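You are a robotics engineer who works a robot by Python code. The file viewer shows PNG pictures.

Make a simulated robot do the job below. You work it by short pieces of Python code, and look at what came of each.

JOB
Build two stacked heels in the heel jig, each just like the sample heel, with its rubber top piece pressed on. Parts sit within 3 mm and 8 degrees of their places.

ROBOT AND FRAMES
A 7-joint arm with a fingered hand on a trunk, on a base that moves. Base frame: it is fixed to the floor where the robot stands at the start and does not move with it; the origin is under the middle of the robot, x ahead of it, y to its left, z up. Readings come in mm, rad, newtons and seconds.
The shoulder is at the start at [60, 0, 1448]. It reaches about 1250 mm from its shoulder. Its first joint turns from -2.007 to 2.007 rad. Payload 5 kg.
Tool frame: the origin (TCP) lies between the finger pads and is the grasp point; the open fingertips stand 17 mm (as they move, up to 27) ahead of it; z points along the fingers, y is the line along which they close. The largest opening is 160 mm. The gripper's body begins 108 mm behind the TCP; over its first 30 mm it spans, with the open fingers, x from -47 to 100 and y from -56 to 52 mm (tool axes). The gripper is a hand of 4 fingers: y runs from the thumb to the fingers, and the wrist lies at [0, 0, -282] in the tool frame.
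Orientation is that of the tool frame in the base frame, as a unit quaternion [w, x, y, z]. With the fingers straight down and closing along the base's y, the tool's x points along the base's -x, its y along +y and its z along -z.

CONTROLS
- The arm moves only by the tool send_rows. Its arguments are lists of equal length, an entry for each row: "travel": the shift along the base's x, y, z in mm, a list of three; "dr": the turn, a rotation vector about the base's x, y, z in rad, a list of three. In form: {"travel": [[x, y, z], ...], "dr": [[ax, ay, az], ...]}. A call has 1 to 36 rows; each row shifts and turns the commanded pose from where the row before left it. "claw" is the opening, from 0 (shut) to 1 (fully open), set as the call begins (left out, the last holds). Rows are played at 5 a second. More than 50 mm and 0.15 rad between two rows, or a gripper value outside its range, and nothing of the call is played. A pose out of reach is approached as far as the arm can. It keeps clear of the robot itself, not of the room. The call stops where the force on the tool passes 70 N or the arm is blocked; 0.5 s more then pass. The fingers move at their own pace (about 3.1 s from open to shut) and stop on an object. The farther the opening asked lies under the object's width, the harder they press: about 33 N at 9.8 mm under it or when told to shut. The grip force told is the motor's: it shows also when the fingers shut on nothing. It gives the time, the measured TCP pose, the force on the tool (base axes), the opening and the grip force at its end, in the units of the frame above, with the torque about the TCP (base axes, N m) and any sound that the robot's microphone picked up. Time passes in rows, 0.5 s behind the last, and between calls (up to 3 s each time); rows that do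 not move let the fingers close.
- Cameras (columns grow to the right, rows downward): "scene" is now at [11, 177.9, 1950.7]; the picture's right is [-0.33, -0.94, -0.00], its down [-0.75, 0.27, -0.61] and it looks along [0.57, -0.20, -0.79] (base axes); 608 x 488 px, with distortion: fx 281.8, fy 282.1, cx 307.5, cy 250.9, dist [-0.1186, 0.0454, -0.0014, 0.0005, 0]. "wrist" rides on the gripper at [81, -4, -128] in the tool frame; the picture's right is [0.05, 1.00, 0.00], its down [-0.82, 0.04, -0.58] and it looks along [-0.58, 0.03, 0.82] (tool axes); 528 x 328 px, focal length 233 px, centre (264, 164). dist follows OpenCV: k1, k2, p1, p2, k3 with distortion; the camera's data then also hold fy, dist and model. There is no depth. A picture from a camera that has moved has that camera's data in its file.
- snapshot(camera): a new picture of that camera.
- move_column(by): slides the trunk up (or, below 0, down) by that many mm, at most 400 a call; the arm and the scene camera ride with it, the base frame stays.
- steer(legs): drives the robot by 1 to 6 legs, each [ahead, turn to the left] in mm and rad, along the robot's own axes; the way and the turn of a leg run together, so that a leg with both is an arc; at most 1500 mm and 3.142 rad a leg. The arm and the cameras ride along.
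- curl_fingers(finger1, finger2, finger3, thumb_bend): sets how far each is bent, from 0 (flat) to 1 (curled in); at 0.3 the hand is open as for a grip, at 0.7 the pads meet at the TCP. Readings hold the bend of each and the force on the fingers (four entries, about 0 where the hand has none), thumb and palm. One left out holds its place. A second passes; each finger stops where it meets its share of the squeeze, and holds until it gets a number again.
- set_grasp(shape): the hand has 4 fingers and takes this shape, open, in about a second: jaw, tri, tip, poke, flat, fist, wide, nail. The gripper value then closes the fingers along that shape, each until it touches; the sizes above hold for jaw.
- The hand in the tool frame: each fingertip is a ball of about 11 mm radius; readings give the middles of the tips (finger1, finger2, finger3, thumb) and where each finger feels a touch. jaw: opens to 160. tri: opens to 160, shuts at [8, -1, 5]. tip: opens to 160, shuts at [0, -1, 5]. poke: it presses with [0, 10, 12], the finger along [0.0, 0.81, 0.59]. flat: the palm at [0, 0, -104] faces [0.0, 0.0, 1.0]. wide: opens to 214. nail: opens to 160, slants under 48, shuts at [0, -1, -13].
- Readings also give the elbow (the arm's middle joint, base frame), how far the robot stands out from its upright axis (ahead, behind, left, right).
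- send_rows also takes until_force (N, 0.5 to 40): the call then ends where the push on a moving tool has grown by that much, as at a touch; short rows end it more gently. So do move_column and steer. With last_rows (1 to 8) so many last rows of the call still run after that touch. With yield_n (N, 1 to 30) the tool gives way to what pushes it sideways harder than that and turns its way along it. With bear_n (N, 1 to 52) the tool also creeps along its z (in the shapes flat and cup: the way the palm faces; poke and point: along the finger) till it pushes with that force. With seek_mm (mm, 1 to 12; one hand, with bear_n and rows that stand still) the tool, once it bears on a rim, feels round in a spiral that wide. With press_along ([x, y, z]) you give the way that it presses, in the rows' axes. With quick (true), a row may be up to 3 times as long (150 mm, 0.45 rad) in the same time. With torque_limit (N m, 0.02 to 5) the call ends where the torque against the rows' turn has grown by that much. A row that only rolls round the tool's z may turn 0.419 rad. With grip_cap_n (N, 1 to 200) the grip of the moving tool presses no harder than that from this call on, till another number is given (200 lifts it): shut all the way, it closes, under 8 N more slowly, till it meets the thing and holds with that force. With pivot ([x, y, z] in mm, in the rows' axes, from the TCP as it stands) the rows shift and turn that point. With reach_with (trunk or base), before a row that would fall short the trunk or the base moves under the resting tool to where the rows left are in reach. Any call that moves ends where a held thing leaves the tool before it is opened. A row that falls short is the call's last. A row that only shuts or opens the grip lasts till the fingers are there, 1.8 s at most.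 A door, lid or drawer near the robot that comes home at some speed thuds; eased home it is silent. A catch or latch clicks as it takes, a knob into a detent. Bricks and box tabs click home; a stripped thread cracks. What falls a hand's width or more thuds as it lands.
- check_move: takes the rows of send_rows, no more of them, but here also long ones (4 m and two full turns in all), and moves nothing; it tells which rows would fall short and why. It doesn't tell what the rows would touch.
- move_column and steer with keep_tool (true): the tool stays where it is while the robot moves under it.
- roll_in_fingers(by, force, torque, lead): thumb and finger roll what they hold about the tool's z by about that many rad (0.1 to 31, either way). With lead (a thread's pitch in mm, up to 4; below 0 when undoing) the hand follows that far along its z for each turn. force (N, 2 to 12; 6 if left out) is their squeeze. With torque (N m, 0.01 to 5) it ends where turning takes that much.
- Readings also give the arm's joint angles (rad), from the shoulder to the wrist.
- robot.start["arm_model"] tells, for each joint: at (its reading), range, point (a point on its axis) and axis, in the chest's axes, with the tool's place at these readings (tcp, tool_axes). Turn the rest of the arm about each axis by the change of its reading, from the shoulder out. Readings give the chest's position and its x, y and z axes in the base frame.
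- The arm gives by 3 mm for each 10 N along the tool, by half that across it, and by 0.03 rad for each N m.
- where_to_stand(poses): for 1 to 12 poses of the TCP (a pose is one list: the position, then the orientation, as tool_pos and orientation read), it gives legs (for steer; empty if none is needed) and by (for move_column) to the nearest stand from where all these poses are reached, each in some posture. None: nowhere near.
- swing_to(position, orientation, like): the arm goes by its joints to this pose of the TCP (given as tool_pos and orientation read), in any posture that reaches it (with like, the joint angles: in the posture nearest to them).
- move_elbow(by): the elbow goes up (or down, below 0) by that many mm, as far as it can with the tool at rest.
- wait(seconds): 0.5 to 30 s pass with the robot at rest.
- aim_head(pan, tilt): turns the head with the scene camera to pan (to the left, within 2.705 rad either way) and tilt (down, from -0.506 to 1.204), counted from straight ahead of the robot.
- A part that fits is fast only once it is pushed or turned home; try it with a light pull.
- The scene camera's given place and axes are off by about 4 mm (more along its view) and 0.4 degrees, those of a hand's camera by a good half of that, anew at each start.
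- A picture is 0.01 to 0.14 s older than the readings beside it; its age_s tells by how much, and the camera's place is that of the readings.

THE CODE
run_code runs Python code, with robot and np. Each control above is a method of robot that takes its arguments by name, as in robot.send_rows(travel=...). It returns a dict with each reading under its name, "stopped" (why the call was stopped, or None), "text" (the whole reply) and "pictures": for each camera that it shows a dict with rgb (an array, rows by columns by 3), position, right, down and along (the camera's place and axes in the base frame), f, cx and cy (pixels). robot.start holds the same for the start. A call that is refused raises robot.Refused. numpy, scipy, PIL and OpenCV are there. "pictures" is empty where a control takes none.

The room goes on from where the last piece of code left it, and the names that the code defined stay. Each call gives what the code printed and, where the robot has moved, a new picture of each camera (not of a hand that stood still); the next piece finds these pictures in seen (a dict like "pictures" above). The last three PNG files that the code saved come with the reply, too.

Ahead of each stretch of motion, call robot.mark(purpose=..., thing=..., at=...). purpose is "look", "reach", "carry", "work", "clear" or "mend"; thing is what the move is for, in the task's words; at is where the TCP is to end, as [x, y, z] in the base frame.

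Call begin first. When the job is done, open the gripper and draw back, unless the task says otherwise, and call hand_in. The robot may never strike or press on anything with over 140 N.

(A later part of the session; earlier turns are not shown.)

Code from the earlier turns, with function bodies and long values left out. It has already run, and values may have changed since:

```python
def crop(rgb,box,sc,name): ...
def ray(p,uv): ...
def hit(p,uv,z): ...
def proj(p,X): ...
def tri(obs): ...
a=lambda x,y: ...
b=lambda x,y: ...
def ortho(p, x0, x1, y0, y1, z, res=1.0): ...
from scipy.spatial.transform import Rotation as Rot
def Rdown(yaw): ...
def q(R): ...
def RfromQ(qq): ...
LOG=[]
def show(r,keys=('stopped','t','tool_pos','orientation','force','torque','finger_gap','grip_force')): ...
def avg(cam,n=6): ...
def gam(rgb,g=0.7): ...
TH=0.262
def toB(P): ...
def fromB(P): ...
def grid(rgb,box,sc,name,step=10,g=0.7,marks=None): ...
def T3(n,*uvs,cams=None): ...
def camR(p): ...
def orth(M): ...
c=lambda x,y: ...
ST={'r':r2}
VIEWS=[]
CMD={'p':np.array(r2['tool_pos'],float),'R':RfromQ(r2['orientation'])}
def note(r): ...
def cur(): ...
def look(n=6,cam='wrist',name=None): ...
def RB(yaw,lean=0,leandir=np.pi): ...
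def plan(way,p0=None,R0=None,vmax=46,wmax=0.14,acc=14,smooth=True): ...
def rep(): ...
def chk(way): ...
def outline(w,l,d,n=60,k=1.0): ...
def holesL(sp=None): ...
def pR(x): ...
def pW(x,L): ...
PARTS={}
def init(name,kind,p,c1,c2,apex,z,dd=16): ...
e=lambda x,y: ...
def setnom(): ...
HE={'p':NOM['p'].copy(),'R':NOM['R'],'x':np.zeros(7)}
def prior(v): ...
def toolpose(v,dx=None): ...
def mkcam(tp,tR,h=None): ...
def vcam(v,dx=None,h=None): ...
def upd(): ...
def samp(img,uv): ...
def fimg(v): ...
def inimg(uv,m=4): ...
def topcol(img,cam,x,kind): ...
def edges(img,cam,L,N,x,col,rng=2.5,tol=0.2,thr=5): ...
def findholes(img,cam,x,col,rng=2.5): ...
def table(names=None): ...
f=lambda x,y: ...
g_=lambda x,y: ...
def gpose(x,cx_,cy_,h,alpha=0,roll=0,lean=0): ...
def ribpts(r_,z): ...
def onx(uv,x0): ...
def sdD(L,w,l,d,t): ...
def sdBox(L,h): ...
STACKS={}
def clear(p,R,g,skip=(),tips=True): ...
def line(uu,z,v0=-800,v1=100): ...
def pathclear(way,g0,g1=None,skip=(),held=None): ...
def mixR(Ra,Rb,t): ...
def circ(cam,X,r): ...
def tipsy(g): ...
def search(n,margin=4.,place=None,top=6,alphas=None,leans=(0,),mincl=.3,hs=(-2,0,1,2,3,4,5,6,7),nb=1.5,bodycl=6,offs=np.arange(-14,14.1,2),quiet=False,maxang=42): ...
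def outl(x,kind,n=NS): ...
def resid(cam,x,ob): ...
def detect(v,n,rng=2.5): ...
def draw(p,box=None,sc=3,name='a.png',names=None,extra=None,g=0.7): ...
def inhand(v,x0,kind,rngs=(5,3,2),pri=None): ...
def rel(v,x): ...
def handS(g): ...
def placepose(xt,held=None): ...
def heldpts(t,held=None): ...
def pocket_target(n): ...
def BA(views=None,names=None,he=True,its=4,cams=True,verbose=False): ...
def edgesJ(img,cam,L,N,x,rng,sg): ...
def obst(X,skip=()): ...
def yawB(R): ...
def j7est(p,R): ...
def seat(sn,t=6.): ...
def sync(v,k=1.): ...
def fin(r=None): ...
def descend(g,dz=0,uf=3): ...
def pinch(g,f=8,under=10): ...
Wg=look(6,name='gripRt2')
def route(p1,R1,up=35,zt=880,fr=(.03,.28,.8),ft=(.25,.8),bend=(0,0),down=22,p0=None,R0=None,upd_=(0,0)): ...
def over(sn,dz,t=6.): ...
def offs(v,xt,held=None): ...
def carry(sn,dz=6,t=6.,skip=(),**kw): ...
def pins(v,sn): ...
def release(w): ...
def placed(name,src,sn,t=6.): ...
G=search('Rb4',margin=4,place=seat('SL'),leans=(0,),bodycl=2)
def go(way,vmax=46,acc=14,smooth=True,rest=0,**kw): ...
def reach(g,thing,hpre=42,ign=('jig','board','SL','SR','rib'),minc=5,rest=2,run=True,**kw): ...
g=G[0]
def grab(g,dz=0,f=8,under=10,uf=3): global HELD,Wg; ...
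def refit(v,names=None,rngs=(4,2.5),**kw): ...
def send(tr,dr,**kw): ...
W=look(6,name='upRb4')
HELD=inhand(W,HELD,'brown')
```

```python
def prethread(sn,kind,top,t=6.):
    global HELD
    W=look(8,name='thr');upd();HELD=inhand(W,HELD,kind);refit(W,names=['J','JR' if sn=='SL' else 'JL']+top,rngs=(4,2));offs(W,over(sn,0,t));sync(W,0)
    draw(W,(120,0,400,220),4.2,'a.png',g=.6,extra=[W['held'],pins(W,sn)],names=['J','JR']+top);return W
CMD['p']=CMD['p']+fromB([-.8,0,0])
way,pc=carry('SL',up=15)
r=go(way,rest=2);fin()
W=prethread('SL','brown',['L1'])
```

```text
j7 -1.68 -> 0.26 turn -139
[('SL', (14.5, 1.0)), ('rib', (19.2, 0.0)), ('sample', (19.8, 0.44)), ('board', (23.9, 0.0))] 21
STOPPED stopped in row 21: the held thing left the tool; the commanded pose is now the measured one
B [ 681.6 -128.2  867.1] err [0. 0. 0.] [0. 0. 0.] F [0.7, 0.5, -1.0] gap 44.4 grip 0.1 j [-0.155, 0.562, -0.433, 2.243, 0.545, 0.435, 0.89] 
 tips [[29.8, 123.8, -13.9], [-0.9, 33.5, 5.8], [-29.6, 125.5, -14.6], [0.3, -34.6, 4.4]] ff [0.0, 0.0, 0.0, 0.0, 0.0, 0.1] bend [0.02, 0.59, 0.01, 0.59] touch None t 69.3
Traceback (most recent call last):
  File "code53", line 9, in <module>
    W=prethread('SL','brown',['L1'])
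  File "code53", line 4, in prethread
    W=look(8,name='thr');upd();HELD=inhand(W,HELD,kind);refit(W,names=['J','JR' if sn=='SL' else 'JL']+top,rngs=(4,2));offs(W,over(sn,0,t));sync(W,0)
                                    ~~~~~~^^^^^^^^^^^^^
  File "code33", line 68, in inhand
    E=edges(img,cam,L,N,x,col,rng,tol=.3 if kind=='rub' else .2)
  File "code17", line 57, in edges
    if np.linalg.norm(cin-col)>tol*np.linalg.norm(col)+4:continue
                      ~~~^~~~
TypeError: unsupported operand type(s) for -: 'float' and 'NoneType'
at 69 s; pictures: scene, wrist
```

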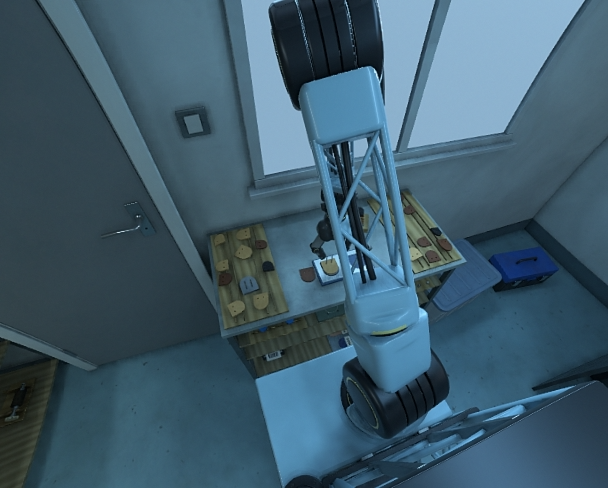

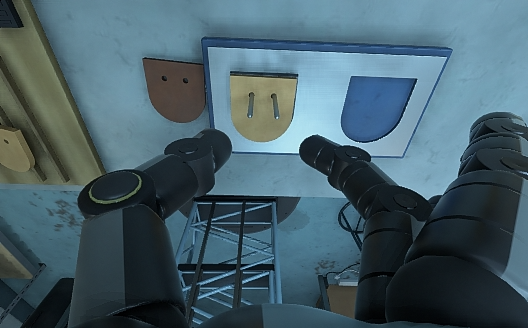

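```python
W=VIEWS[-1];upd();print(LOG[-1]['text'][-400:])
init('Db','brown',W['cam'],(143,58),(203.5,64.5),(178,123),771)
PARTS['Db']['pri']={6:(55.6,.1),7:(61.7,.1),8:(16,.1)}
PARTS['L1b']=dict(PARTS['L1'],x=PARTS['L1']['x'].copy())
refit(W,names=['J','JR','L1b','Db'],rngs=(5,3,2));table(['Db','L1','L1b','J','JR']);sync(W,0)
draw(W,(120,20,470,170),4,'a.png',g=.6,extra=[pins(W,'SL')],names=['J','JR','L1b','Db'])
draw(W,(130,30,310,160),7,'b.png',g=.6,extra=[pins(W,'SL')],names=['Db']);
```

```text
s z of: [2.618, -5.411]
trunk travel left (down, up): [-505.0, 485.0]
robot x, y, heading: [135.8, 20.9, 0.259]
stands out: [652.0, 310.0, 350.0, 350.0]
chest position: [138.1, 18.2, 1150.1]
chest axes: [[0.9665, 0.2568, -0.0007], [-0.2568, 0.9665, 0.0], [0.0007, 0.0001, 1.0]]
head pan, tilt: [-0.34, 0.918]
stopped in row 21: the held thing left the tool; the commanded pose is now the measured one
{'J': (50, 0, 0.33), 'JR': (84, 0, 0.25), 'L1b': (84, 2, 0.92), 'Db': (83, 2, 0.54)} HE [ 1.1253 -1.4066 -1.6492  0.      0.0031  0.002  -0.3634]
Db   [700.3 -41.7 766.6] yaw -5.4 tilt rx,ry [-0.5 -0.5] wld [55.6 61.7 16. ] sd [0.98 0.1 ] [0.6 0.5]
L1   [ 693.9 -126.7  791.1] yaw -2.3 tilt rx,ry [-0.3 -0.1] wld [57.9 64.2 16. ] sd [0.5  0.14] [0.4 0.4]
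L1b  [ 693.4 -126.3  790.2] yaw -2.5 tilt rx,ry [-0.2  0.1] wld [57.9 64.2 16. ] sd [0.87 0.14] [0.7 0.6]
J    [ 676.2 -181.6  778.9] yaw -1.7 tilt rx,ry [ 0. -0.] wld [207.5 103.7   0. ] sd [0.27 0.35] [0.  0.1]
JR   [ 691.6 -236.8  778.9] yaw -1.7 tilt rx,ry [-0. -0.] wld [61.7 68.7 16. ] sd [0.27 0.13] [0.1 0.1]
true-cmd [0.24 0.13 0.49] [ 0.0001  0.0011 -0.001 ]
at 69 s; pictures: a.png, b.png
```

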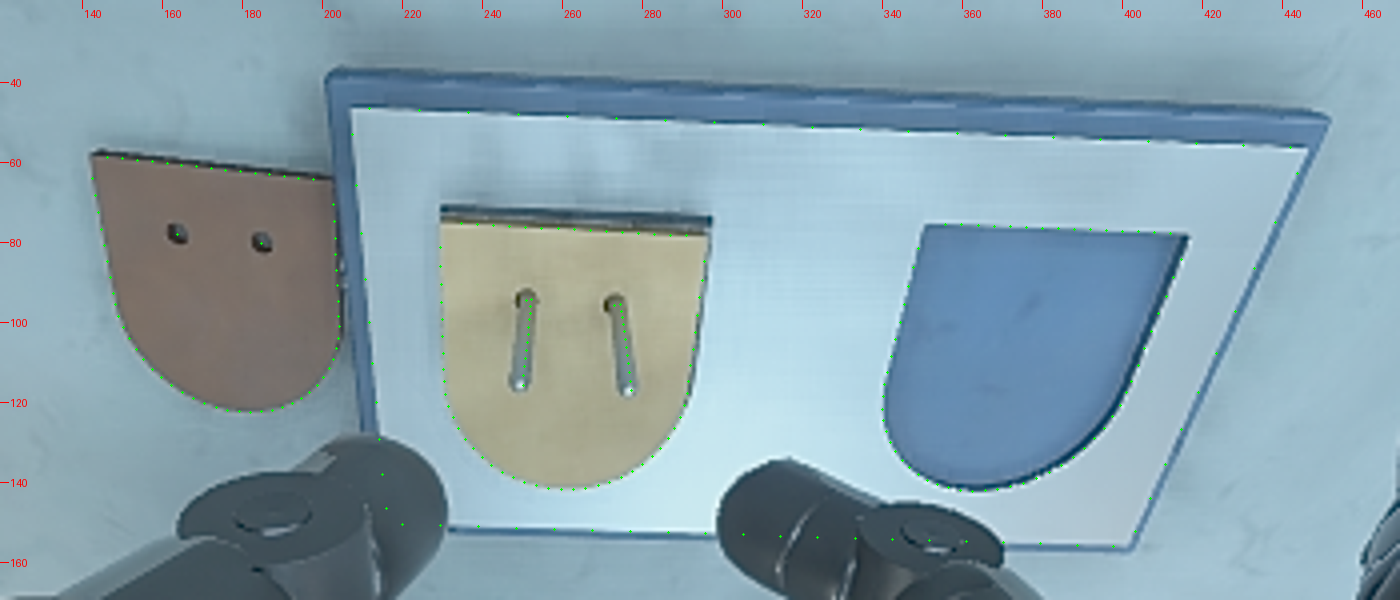

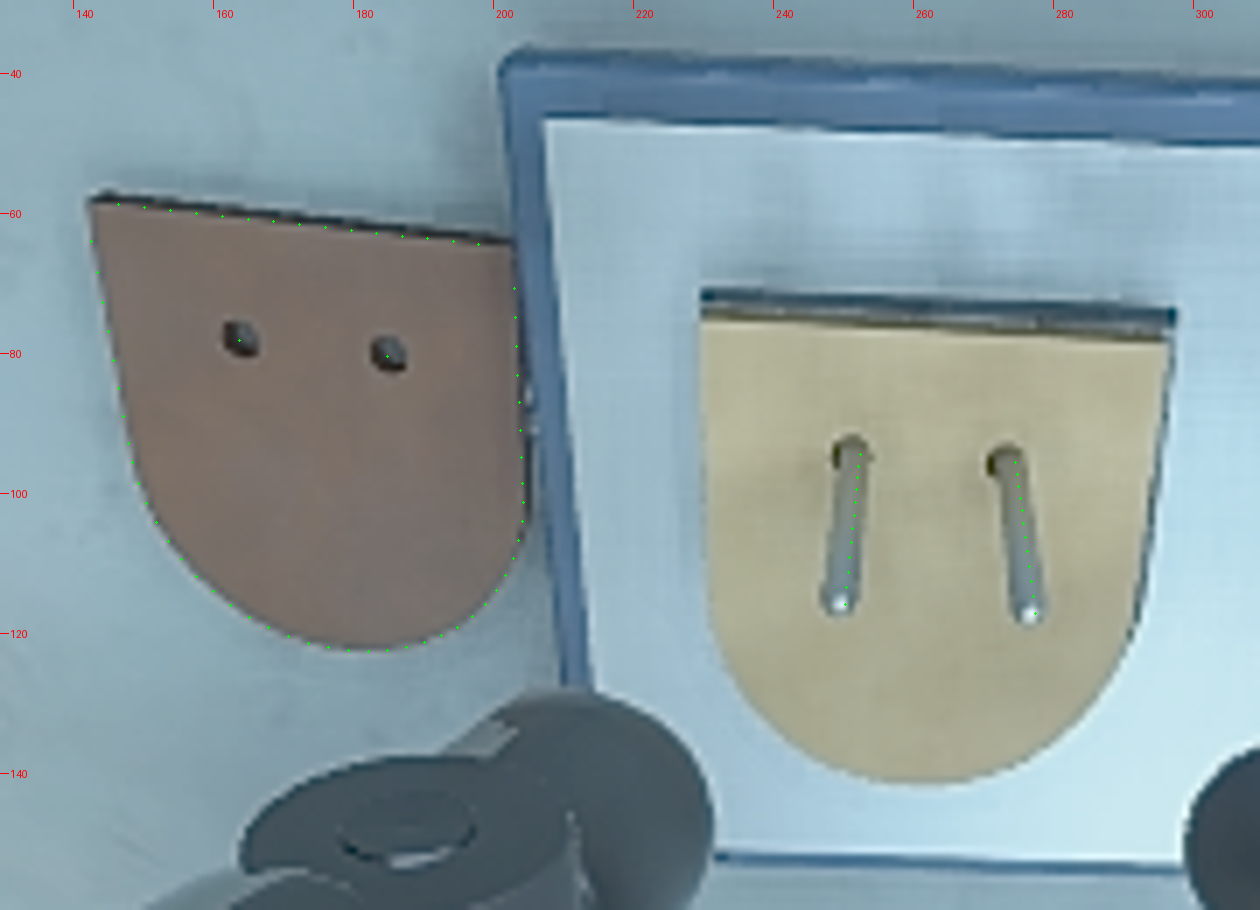

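```python
PARTS['L1b']['on']=False;PARTS['Db']['pri'].update({4:(0,.002),5:(0,.002)})
sync(W,.8)
x=PARTS['Db']['x'];gp,gR=gpose(x,-14.8,0,5,alpha=np.radians(270));gR=Rdown(yawB(gR)+TH)
print(toB(gp),np.degrees(yawB(gR)))
way=[(CMD['p']+fromB([3,35,6]),mixR(CMD['R'],gR,.3)),(gp+[0,0,70],mixR(CMD['R'],gR,.85)),(gp+[0,0,38],gR)]
print(pathclear(way,160,66))
robot.mark(purpose="mend",thing="fallen brown lift",at=gp.tolist())
r=note(robot.set_grasp(shape='nail'));fin()
r=go(way,claw=66/160,rest=2);fin()
W=look(8,name='preDb');refit(W,names=['J','Db'],rngs=(4,2));table(['Db']);sync(W,0);draw(W,None,2.6,'a.png',g=.6,names=['Db','J']);
```

```text
true-cmd [0.24 0.13 0.49] [ 0.0001  0.0011 -0.001 ]
[684.53702546 -40.11747204 776.70795249] 84.5530154493289
[('SL', (22.3, 0.15)), ('jig', (30.7, 1.0)), ('board', (31.1, 1.0)), ('Db', (31.3, 1.0))]
 tips [[30.2, 123.7, -15.1], [-0.2, 89.5, 7.0], [-29.6, 125.5, -14.6], [-1.0, -88.3, 6.0]] ff [0.0, 0.1, 0.0, 0.1, 0.1, 0.0] bend [0.02, 0.31, 0.01, 0.32] touch None t 70.2
B [684.2 -39.7 815.9] err [-0.4  0.5  1.2] [-0.002  0.001  0.004] F [-0.6, -0.1, -0.4] gap 66.0 grip 0.1 j [-0.541, 0.756, -0.679, 2.251, 1.073, 0.51, 2.225] 
 tips [[30.2, 123.7, -15.1], [0.0, 43.2, 2.1], [-30.7, 118.8, -9.7], [0.2, -45.8, 0.5]] ff [0.0, 0.0, 0.1, 0.0, 0.0, 0.0] bend [0.02, 0.54, 0.05, 0.47] touch None t 73.6
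{'J': (26, 0, 0.29), 'Db': (84, 2, 0.71)} HE [ 1.106  -1.4142 -1.6489  0.0001  0.0032  0.0018 -0.4023]
Db   [700.4 -41.5 767. ] yaw -5.3 tilt rx,ry [-0. -0.] wld [55.6 61.7 16. ] sd [0.4  0.09] [0.1 0.1]
true-cmd [ 0.86 -0.07  0.96] [-0.0032  0.0024  0.0043]
at 74 s; pictures: scene, wrist, a.png
```

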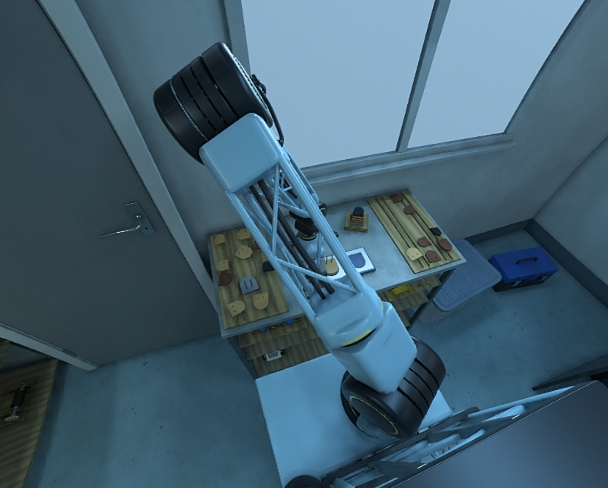

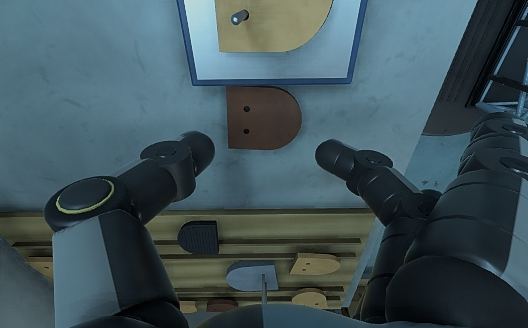

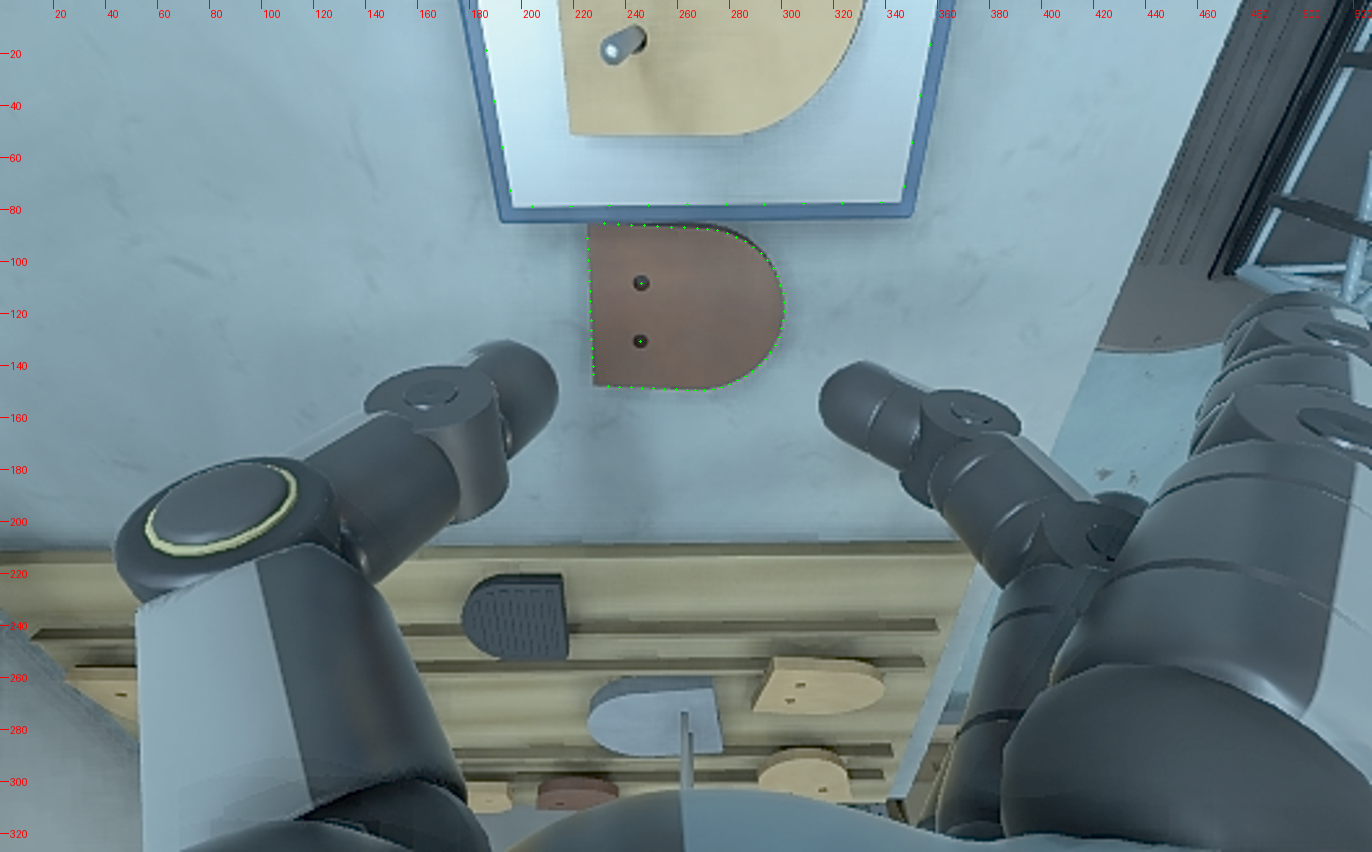

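```python
x=PARTS['Db']['x'];gp,_=gpose(x,-14.8,0,5,alpha=np.radians(270));gp[2]=770;gp+=fromB([-.4,0,0])
r=go([(gp,gR)],vmax=5,acc=3,until_force=3);fin()
Wt=look(6,name='touchDb');refit(Wt,names=['J','Db'],rngs=(3,2));p,R=toolpose(Wt);print('tool',toB(p),'tips',[toB(p+R.apply(t_)).round(1) for t_ in Wt['tips'][[1,3]]])
r=note(robot.send_rows(travel=[[0,0,0]]*8,dr=[[0,0,0]]*8,claw=25/160,grip_cap_n=6,bear_n=3));rep();fin();print(r['stopped'])
Wg=look(6,name='gripDb');refit(Wg,names=['J'],rngs=(3,2));PARTS['Db']['on']=False
HELD=inhand(Wg,rel(Wg,PARTS['Db']['x']),'brown');p,R=toolpose(Wg);print('tool',toB(p),'lift',toB(p+R.apply(HELD[0])))
draw(Wg,(150,80,400,220),5.4,'a.png',g=.5,extra=[Wg['held']],names=['J']);
```

```text
STOPPED stopped in row 10: the force on the tool changed by as much as was asked; the commanded pose now lies on the row's line, as far along as the tool got
B [684.9 -41.1 774. ] err [ 0.6 -1.1 -0. ] [-0.002  0.001  0.004] F [0.5, -0.2, 1.0] gap 65.9 grip 0.0 j [-0.463, 0.817, -0.579, 2.241, 1.19, 0.443, 2.117] 
 tips [[30.2, 123.7, -15.1], [-0.3, 44.1, 2.5], [-30.0, 125.7, -14.9], [0.0, -45.9, -1.2]] ff [0.0, 0.1, 0.0, 0.0, 0.8, 0.1] bend [0.02, 0.54, 0.01, 0.46] touch [None, None, None, [-2.9, -49.7, 14.0]] t 76.3
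{'J': (26, 0, 0.28), 'Db': (74, 2, 0.59)} HE [ 1.1319 -1.412  -1.6489  0.0001  0.0031  0.0018 -0.3815]
tool [684.38859758 -41.52552096 774.37801032] tips [array([640.5, -37.3, 772. ]), array([730.1, -45.6, 775.5])]
B [684.  -41.7 765.8] err [-0.3 -1.7 -8.2] [-0.003  0.003  0.004] F [-0.1, 1.2, -0.2] gap 25.9 grip 0.0 j [-0.45, 0.831, -0.564, 2.238, 1.208, 0.433, 2.1] 
 tips [[30.0, 123.0, -12.6], [-0.7, 23.1, -12.3], [-29.4, 123.7, -14.1], [0.1, -25.2, -13.5]] ff [0.0, 0.0, 0.0, 0.0, 0.0, 0.1] bend [0.02, 0.69, 0.01, 0.54] touch None t 79.6
None
{'J': (26, 0, 0.3)} HE [ 1.1513 -1.3952 -1.6489  0.0002  0.0031  0.0018 -0.3583]
inhand p [ -1.36 -16.04  -0.41] yaw,rx,ry [90.2  0.  -0.3] chg [-0.1  0.1  0.1] [-0.1 -0.1  0.3] n 48 0 rms 0.65 sd [0.45 0.11 0.73] [0.7 0.5 0.9]
tool [684.34402179 -41.24165415 766.58137648] lift [700.4443224  -41.33506383 766.93612528]
at 80 s; pictures: scene, wrist, a.png
```

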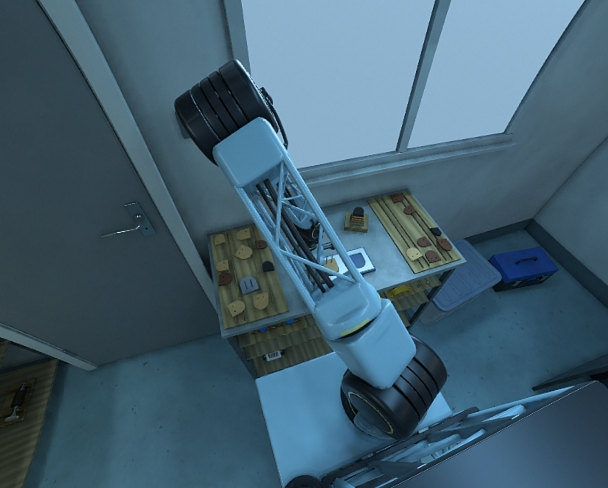

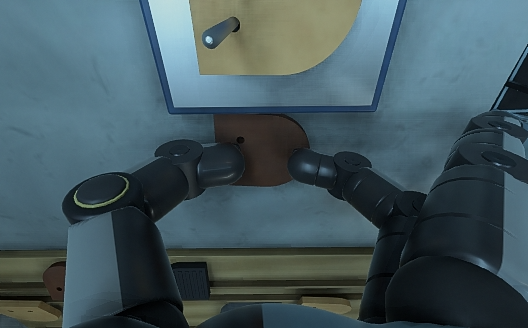

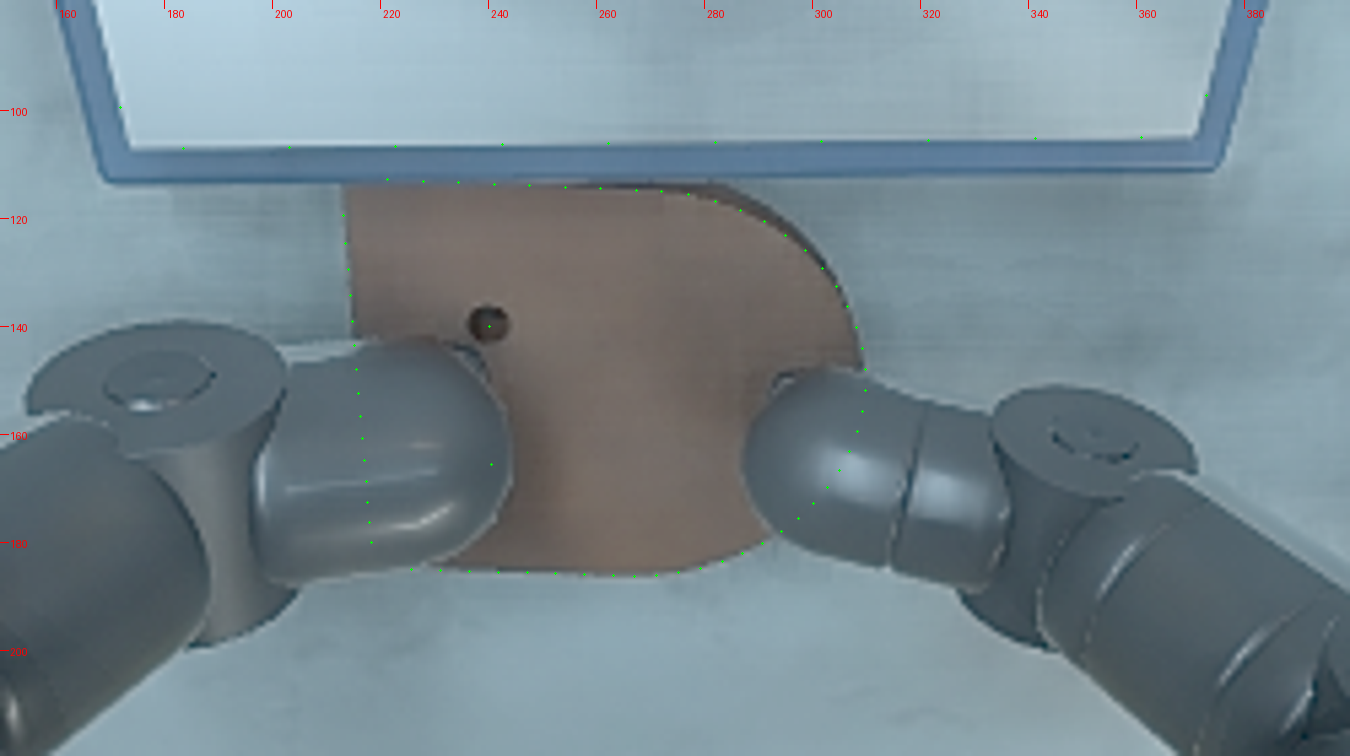

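```python
CT=mkcam(np.zeros(3),Rot.identity())
grid(Wg['rgb'],(200,125,340,195),10,'b.png',g=.5,step=10)
print('g26 dip',onx([(352,160.5)],12),onx([(179,151)],14),'nail',onx([(293,149)],5),onx([(239.5,147)],6))
CMD['p'],CMD['R']=toolpose(Wg)
r=send([[0,0,7],[0,0,8]],np.zeros((2,3)));rep()
r=send([[0,0,0]],[[0,0,0]],claw=55/160);rep();fin()
W=look(8,name='nail55');refit(W,names=['J','Db'],rngs=(3,2));sync(W,0)
grid(W['rgb'],(170,115,380,200),6.6,'a.png',g=.5,step=10);
```

```text
g26 dip [[ 12.  47. -24.]] [[ 14. -47. -25.]] nail [[ 5. 18. -3.]] [[  6. -16.  -5.]]
B [683.3 -41.2 781.4] err [-1.   0.  -0.2] [ 0.002 -0.001 -0.   ] F [0.4, 0.9, 0.0] gap 25.9 grip 0.0 j [-0.473, 0.806, -0.593, 2.246, 1.169, 0.452, 2.135] 
B [683.6 -41.4 781. ] err [-0.7 -0.1 -0.6] [ 0.002 -0.001 -0.   ] F [0.8, 0.0, -0.7] gap 52.8 grip 0.0 j [-0.475, 0.806, -0.595, 2.244, 1.169, 0.452, 2.136] 
 tips [[30.0, 123.0, -12.6], [-0.3, 38.2, -5.9], [-29.4, 123.7, -14.1], [0.9, -39.3, -10.6]] ff [0.0, 0.1, 0.0, 0.1, 0.0, 0.0] bend [0.02, 0.59, 0.01, 0.46] touch None t 81.4
{'J': (26, 0, 0.24), 'Db': (69, 2, 0.49)} HE [ 1.1451 -1.3831 -1.6489  0.0002  0.0031  0.0019 -0.3603]
true-cmd [-0.5  -0.18 -0.45] [ 0.0001 -0.0004  0.0009]
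at 81 s; pictures: scene, wrist, b.png, a.png
```

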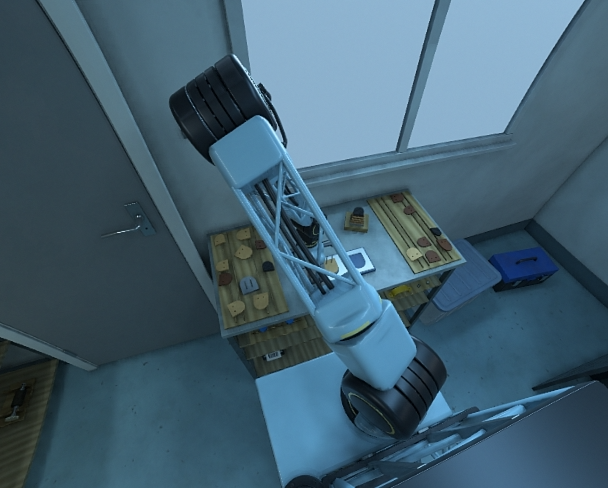

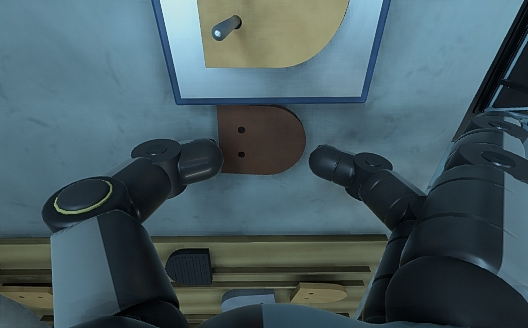

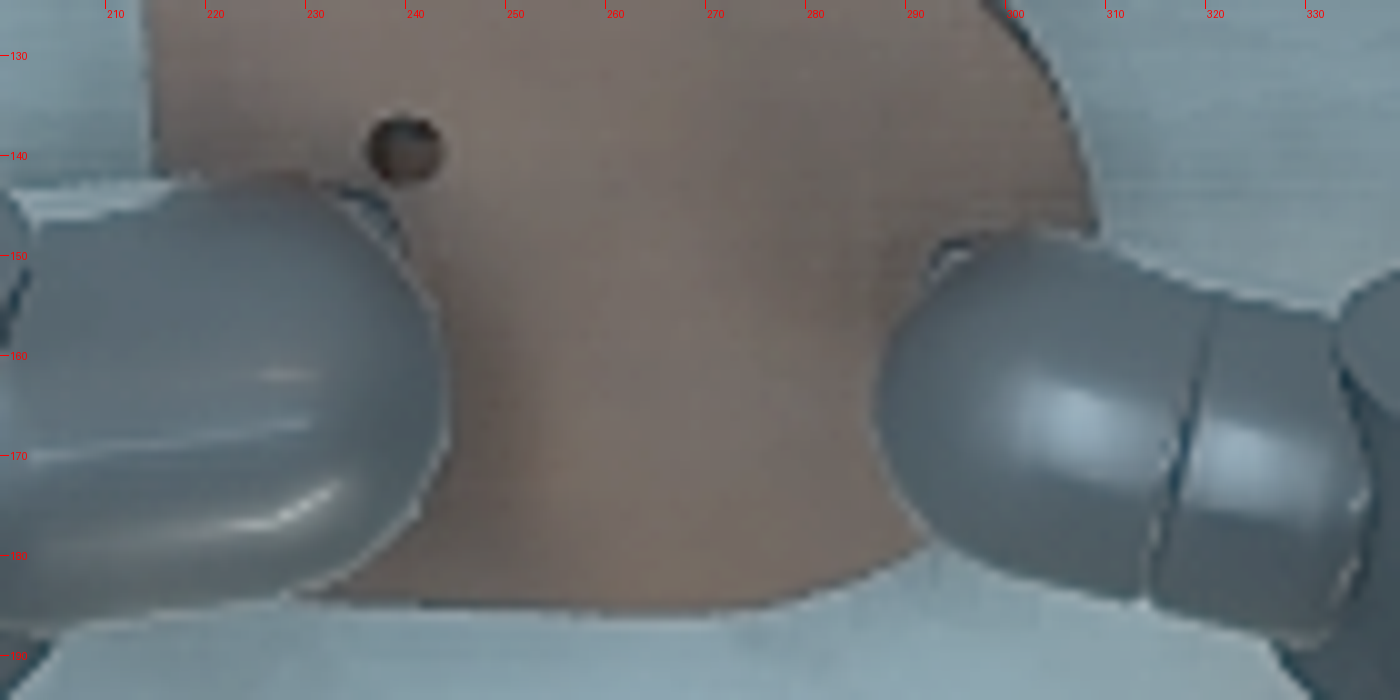

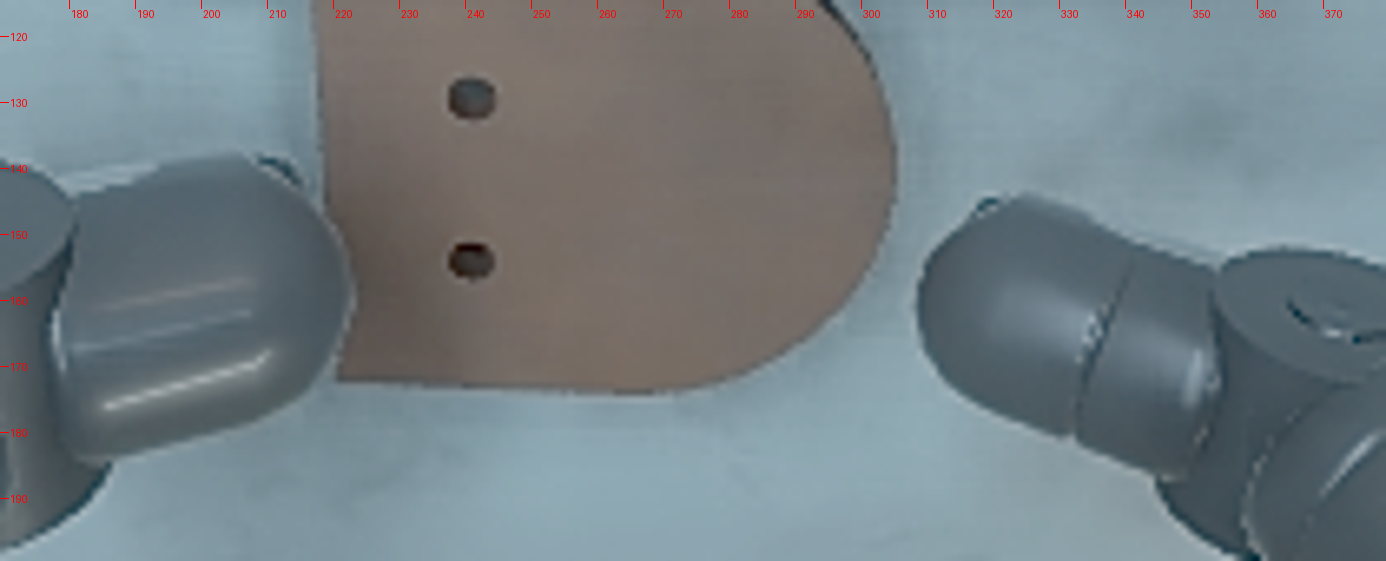

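```python
p,R=toolpose(W);x=PARTS['Db']['x'];cen=pW(x,np.array([16-30.85,0,0]));d=R.inv().apply(cen-p);print('centre in tool',d)
CMD['p'],CMD['R']=p,R
Rn=Rdown(yawB(gR)+TH)*Rot.from_euler('x',-0.018);print('finger side dz',Rn.apply([0,35,0])[2])
tgt=cen-Rn.apply([0,.6,0]);tgt[2]=774.5
r=go([(tgt,Rn)],vmax=4,acc=4,claw=59/160);fin()
def bear(n,f,**kw):
    r=note(robot.send_rows(travel=[[0,0,0]]*n,dr=[[0,0,0]]*n,bear_n=f,**kw));CMD['p']=np.r_[CMD['p'][:2],r['tool_pos'][2]];rep();fin();print(' stopped',r['stopped']);return r
r=bear(5,4)
W=look(6,name='nailtouch');refit(W,names=['J'],rngs=(3,2));grid(W['rgb'],(170,105,380,200),6.6,'a.png',g=.5,step=10);
```

```text
centre in tool [-1.50799503 -1.88907545 14.0213661 ]
finger side dz 0.6299659805511197
B [686.  -39.2 774.9] err [-0.5  1.   0.4] [ 0.002 -0.006 -0.004] F [0.4, -0.3, -0.2] gap 58.4 grip 0.0 j [-0.471, 0.824, -0.592, 2.229, 1.166, 0.464, 2.152] 
 tips [[30.0, 123.0, -12.6], [0.3, 40.0, -2.9], [-29.4, 123.7, -14.1], [-0.1, -42.1, -5.5]] ff [0.0, 0.1, 0.0, 0.0, 0.0, 0.0] bend [0.02, 0.57, 0.01, 0.42] touch None t 82.3
B [687.2 -40.7 769.7] err [ 0.8 -0.5  0. ] [ 0.002 -0.006 -0.004] F [-0.4, -0.2, 3.6] gap 58.5 grip 0.1 j [-0.461, 0.833, -0.579, 2.227, 1.183, 0.454, 2.136] 
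 tips [[30.0, 123.0, -12.6], [0.3, 40.0, -2.9], [-29.4, 123.7, -14.1], [-0.1, -40.5, -6.3]] ff [0.1, 0.0, 0.0, 0.0, 3.1, 0.0] bend [0.02, 0.57, 0.01, 0.42] touch [None, None, None, [0.3, -39.4, 9.2]] t 83.7
 stopped None
{'J': (26, 0, 0.25)} HE [ 1.1496 -1.3915 -1.6489  0.0002  0.0031  0.0018 -0.362 ]
at 84 s; pictures: scene, wrist, a.png
```

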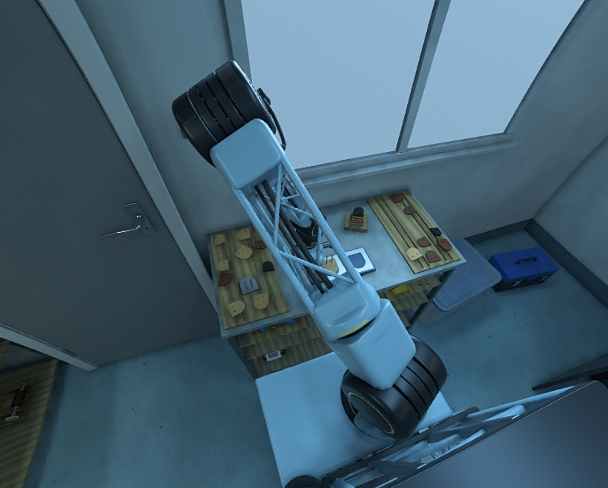

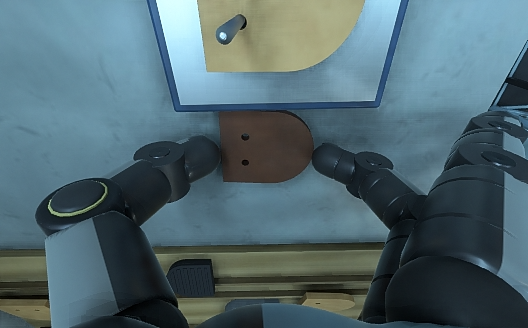

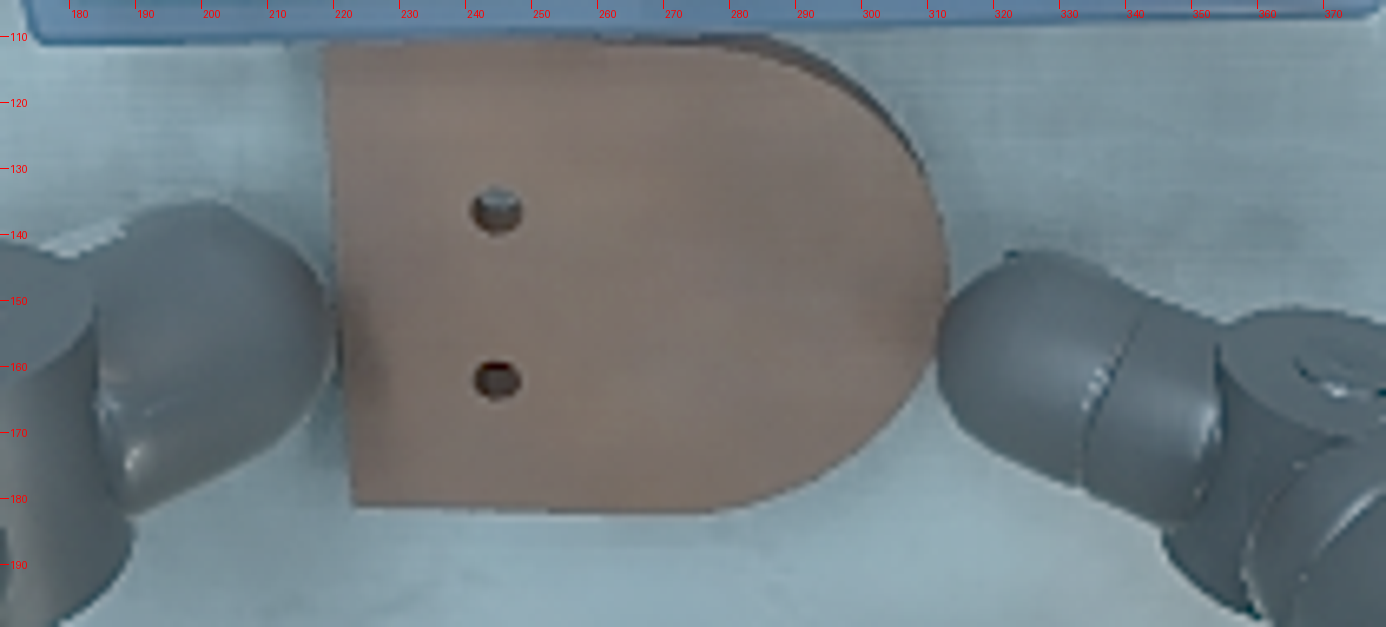

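```python
r=bear(4,5,claw=55/160)
r=bear(4,5,claw=51/160)
W=look(6,name='nailtouch2');refit(W,names=['J'],rngs=(3,2));HELD=inhand(W,rel(W,PARTS['Db']['x']),'brown');p,R=toolpose(W);print('tool',toB(p),'lift',toB(p+R.apply(HELD[0])))
grid(W['rgb'],(170,105,380,200),6.6,'a.png',g=.5,step=10,marks=[W['held']]);
```

```text
B [685.9 -40.4 767.1] err [-0.5 -0.3  0. ] [ 0.003  0.001 -0.006] F [0.2, 0.0, 3.1] gap 55.0 grip 2.4 j [-0.461, 0.838, -0.581, 2.222, 1.175, 0.463, 2.145] 
 tips [[29.7, 105.3, -0.8], [-0.4, 34.1, -5.7], [-30.1, 104.7, -0.8], [-0.2, -38.4, -9.0]] ff [0.2, 1.6, 0.4, 0.0, 1.9, 0.0] bend [0.18, 0.61, 0.19, 0.45] touch [None, [0.6, 27.9, 2.6], [-30.0, 104.1, 10.2], [-0.1, -31.6, 1.1]] t 85.0
 stopped None
B [686.4 -40.5 765.9] err [ 0.  -0.3  0. ] [-0.002  0.01  -0.003] F [1.1, -0.7, 3.4] gap 51.8 grip 3.6 j [-0.466, 0.846, -0.586, 2.215, 1.161, 0.475, 2.159] 
 tips [[29.7, 105.3, -0.8], [0.1, 35.0, -8.0], [-30.3, 106.7, -0.5], [0.8, -37.7, -12.2]] ff [1.1, 3.9, 0.7, 0.0, 2.9, 0.1] bend [0.18, 0.61, 0.18, 0.45] touch [[30.8, 105.1, 9.1], [3.0, 30.0, 1.8], [-29.5, 105.0, 8.3], [5.4, -30.5, 1.9]] t 87.1
 stopped None
{'J': (26, 0, 0.29)} HE [ 1.1492 -1.3951 -1.6489  0.0002  0.0031  0.0018 -0.3666]
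inhand p [ -0.19 -14.56  -2.05] yaw,rx,ry [91.1 -0.5 -2. ] chg [ 0.2 -0.8 -0.4] [-0.5 -0.3  0.8] n 60 2 rms 0.64 sd [0.3  0.07 0.5 ] [0.4 0.4 0.5]
tool [686.83881307 -40.51073644 765.8892746 ] lift [701.40035653 -41.75367585 767.51543146]
at 87 s; pictures: scene, wrist, a.png
```

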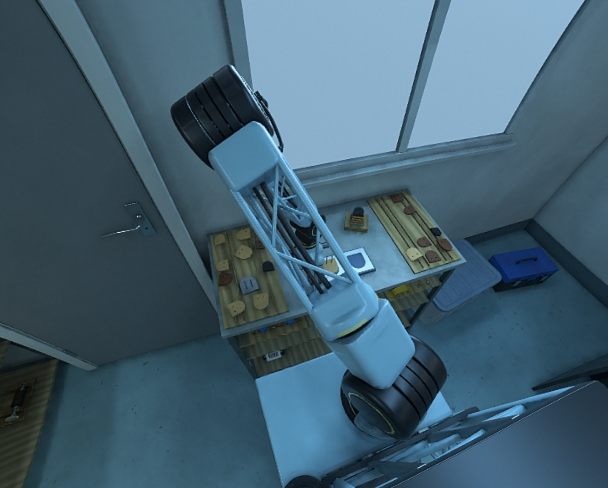

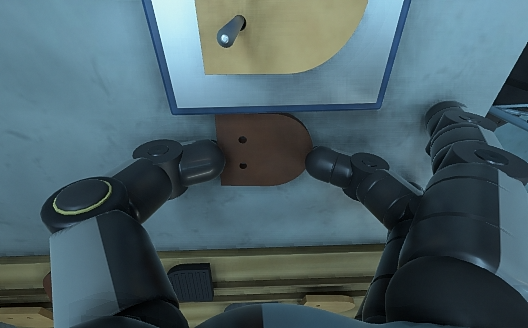

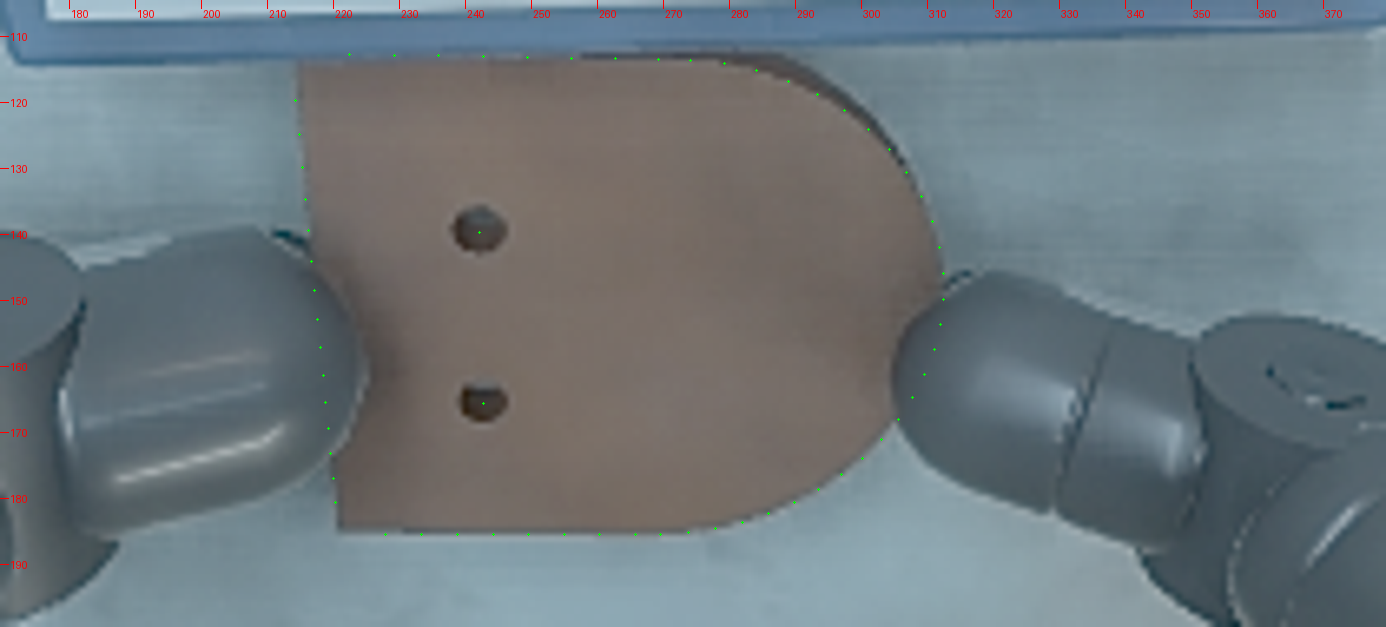

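```python
r=bear(3,5,claw=42/160,grip_cap_n=7)
r=go([(CMD['p']+fromB([0,2,16]),CMD['R'])],vmax=6,acc=3);fin()
W=look(6,name='upDb');refit(W,names=['J'],rngs=(3,2));HELD=inhand(W,HELD,'brown');p,R=toolpose(W);print('tool',toB(p),'lift',toB(p+R.apply(HELD[0])));sync(W,0)
grid(W['rgb'],(170,105,380,200),6.6,'a.png',g=.5,step=10,marks=[W['held']]);
```

```text
B [684.2 -40.7 766.7] err [-2.2 -0.5  0. ] [-0.003  0.021 -0.004] F [-2.1, -0.2, 6.4] gap 51.5 grip 6.4 j [-0.469, 0.852, -0.593, 2.211, 1.148, 0.487, 2.171] 
 tips [[29.5, 104.1, 1.3], [0.0, 34.8, -8.9], [-29.7, 101.9, 0.7], [0.8, -37.7, -12.2]] ff [2.8, 5.3, 3.6, 0.0, 5.1, 0.0] bend [0.19, 0.61, 0.21, 0.45] touch [[30.4, 103.2, 10.8], [3.7, 29.9, 1.5], [-30.1, 101.6, 9.6], [6.9, -31.4, 1.1]] t 88.5
 stopped None
B [686.5 -38.  780.6] err [ 0.1  0.2 -2.1] [ 0.005 -0.003 -0.006] F [-0.4, -0.3, 0.6] gap 51.5 grip 6.7 j [-0.482, 0.813, -0.602, 2.231, 1.147, 0.476, 2.173] 
 tips [[29.7, 96.6, 4.2], [0.0, 34.8, -8.9], [-30.1, 93.9, 5.2], [0.8, -37.7, -12.2]] ff [0.0, 5.1, 0.0, 0.0, 5.0, 0.0] bend [0.26, 0.61, 0.27, 0.45] touch [None, [4.0, 29.6, 2.2], None, [6.7, -31.1, 2.1]] t 89.7
{'J': (25, 0, 0.27)} HE [ 1.1536 -1.3829 -1.6489  0.0002  0.0031  0.0018 -0.359 ]
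inhand p [ -0.   -14.52  -2.33] yaw,rx,ry [90.5 -2.5 -2. ] chg [ 0.2  0.  -0.3] [-2.   0.1 -0.5] n 59 2 rms 0.69 sd [0.29 0.07 0.49] [0.4 0.4 0.5]
tool [687.27597669 -37.79113556 781.22339207] lift [701.75855103 -39.25602834 783.34039194]
true-cmd [ 0.86  0.39 -1.48] [ 0.0043 -0.0026 -0.0052]
at 90 s; pictures: scene, wrist, a.png
```

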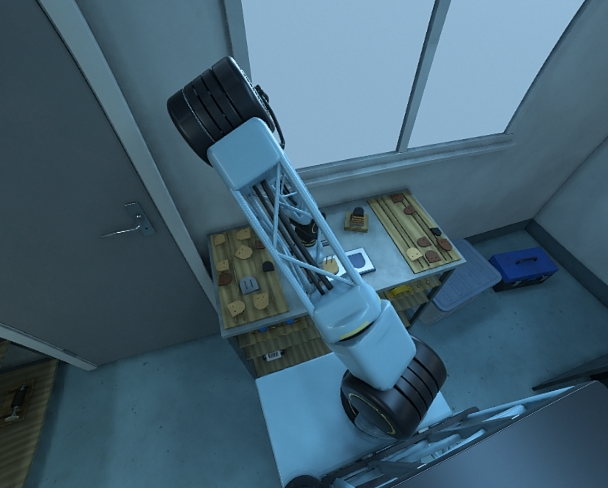

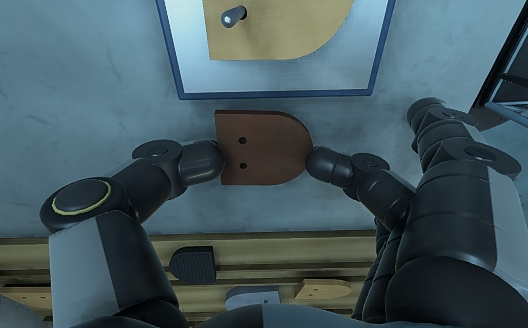

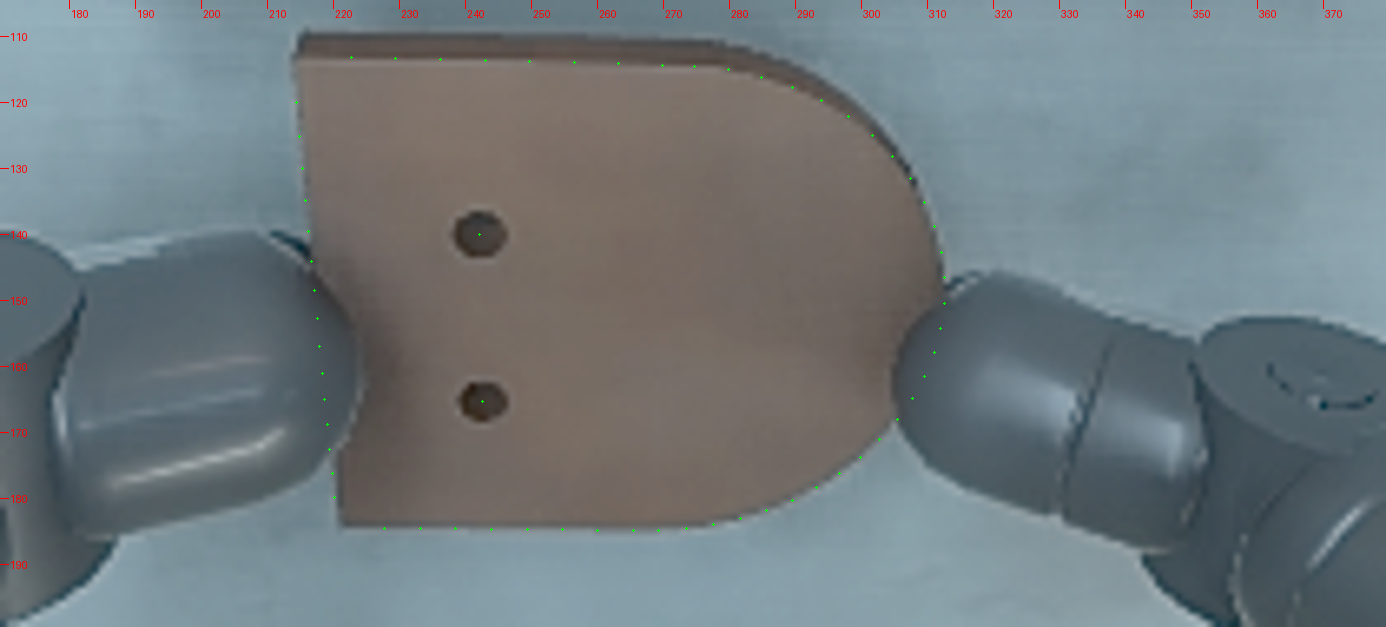

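```python
sync(W,.8)
STACKS['SL'][0][:3]+=fromB([.2,.5,0])
pp,pRr=placepose(over('SL',6))
way=[(CMD['p']+fromB([0,4,55]),mixR(CMD['R'],pRr,.3)),(pp+fromB([0,45,22]),mixR(CMD['R'],pRr,.8)),(pp+[0,0,14],pRr),(pp,pRr)]
print(pathclear(way,56,held=heldpts(6)))
robot.mark(purpose="carry",thing="largest brown lift onto the pins of the left heel",at=placepose(seat('SL'))[0].tolist())
r=go(way,vmax=22,acc=7,rest=1);fin()
PARTS['L1b']['on']=False
W=prethread('SL','brown',['L1b']);table(['L1b'])
```

```text
true-cmd [ 0.86  0.39 -1.48] [ 0.0043 -0.0026 -0.0052]
[('board', (-2.6, 0.0)), ('jig', (5.1, 0.0)), ('SL', (12.7, 1.0)), ('sample', (165.5, 1.0))]
B [ 678.  -126.1  846.1] err [-1.5  0.  -1.8] [-0.004 -0.001 -0.006] F [0.2, -0.7, 0.5] gap 51.5 grip 7.2 j [-0.38, 0.719, -0.733, 2.22, 0.949, 0.616, 2.112] 
 tips [[29.7, 96.6, 4.2], [0.0, 34.8, -8.9], [-30.1, 93.9, 5.2], [0.8, -37.7, -12.2]] ff [0.0, 5.0, 0.0, 0.1, 4.9, 0.0] bend [0.26, 0.61, 0.27, 0.45] touch [None, [4.1, 30.7, 2.3], None, [6.6, -30.2, 2.9]] t 92.5
inhand p [  0.51 -14.91  -0.33] yaw,rx,ry [91.8  2.1 -0.6] chg [ 0.5 -0.4  2. ] [4.6 1.4 1.2] n 57 2 rms 2.49 sd [0.28 0.08 0.49] [0.5 0.4 0.6]
{'J': (31, 0, 0.19), 'L1b': (37, 0, 0.36)} HE [ 1.1415 -1.3966 -1.6489  0.0003  0.0032  0.0018 -0.381 ]
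part vs target [-0.14 -0.9   3.02] rot(part axes) [4.28 1.39 0.87]
true-cmd [-0.43 -0.37 -0.96] [-0.005  -0.0014 -0.0061]
L1b  [ 693.6 -126.   790.7] yaw -2.5 tilt rx,ry [-0.2  0.1] wld [57.9 64.2 16. ] sd [0.43 0.12] [0.6 0.4]
at 93 s; pictures: scene, wrist, a.png
```

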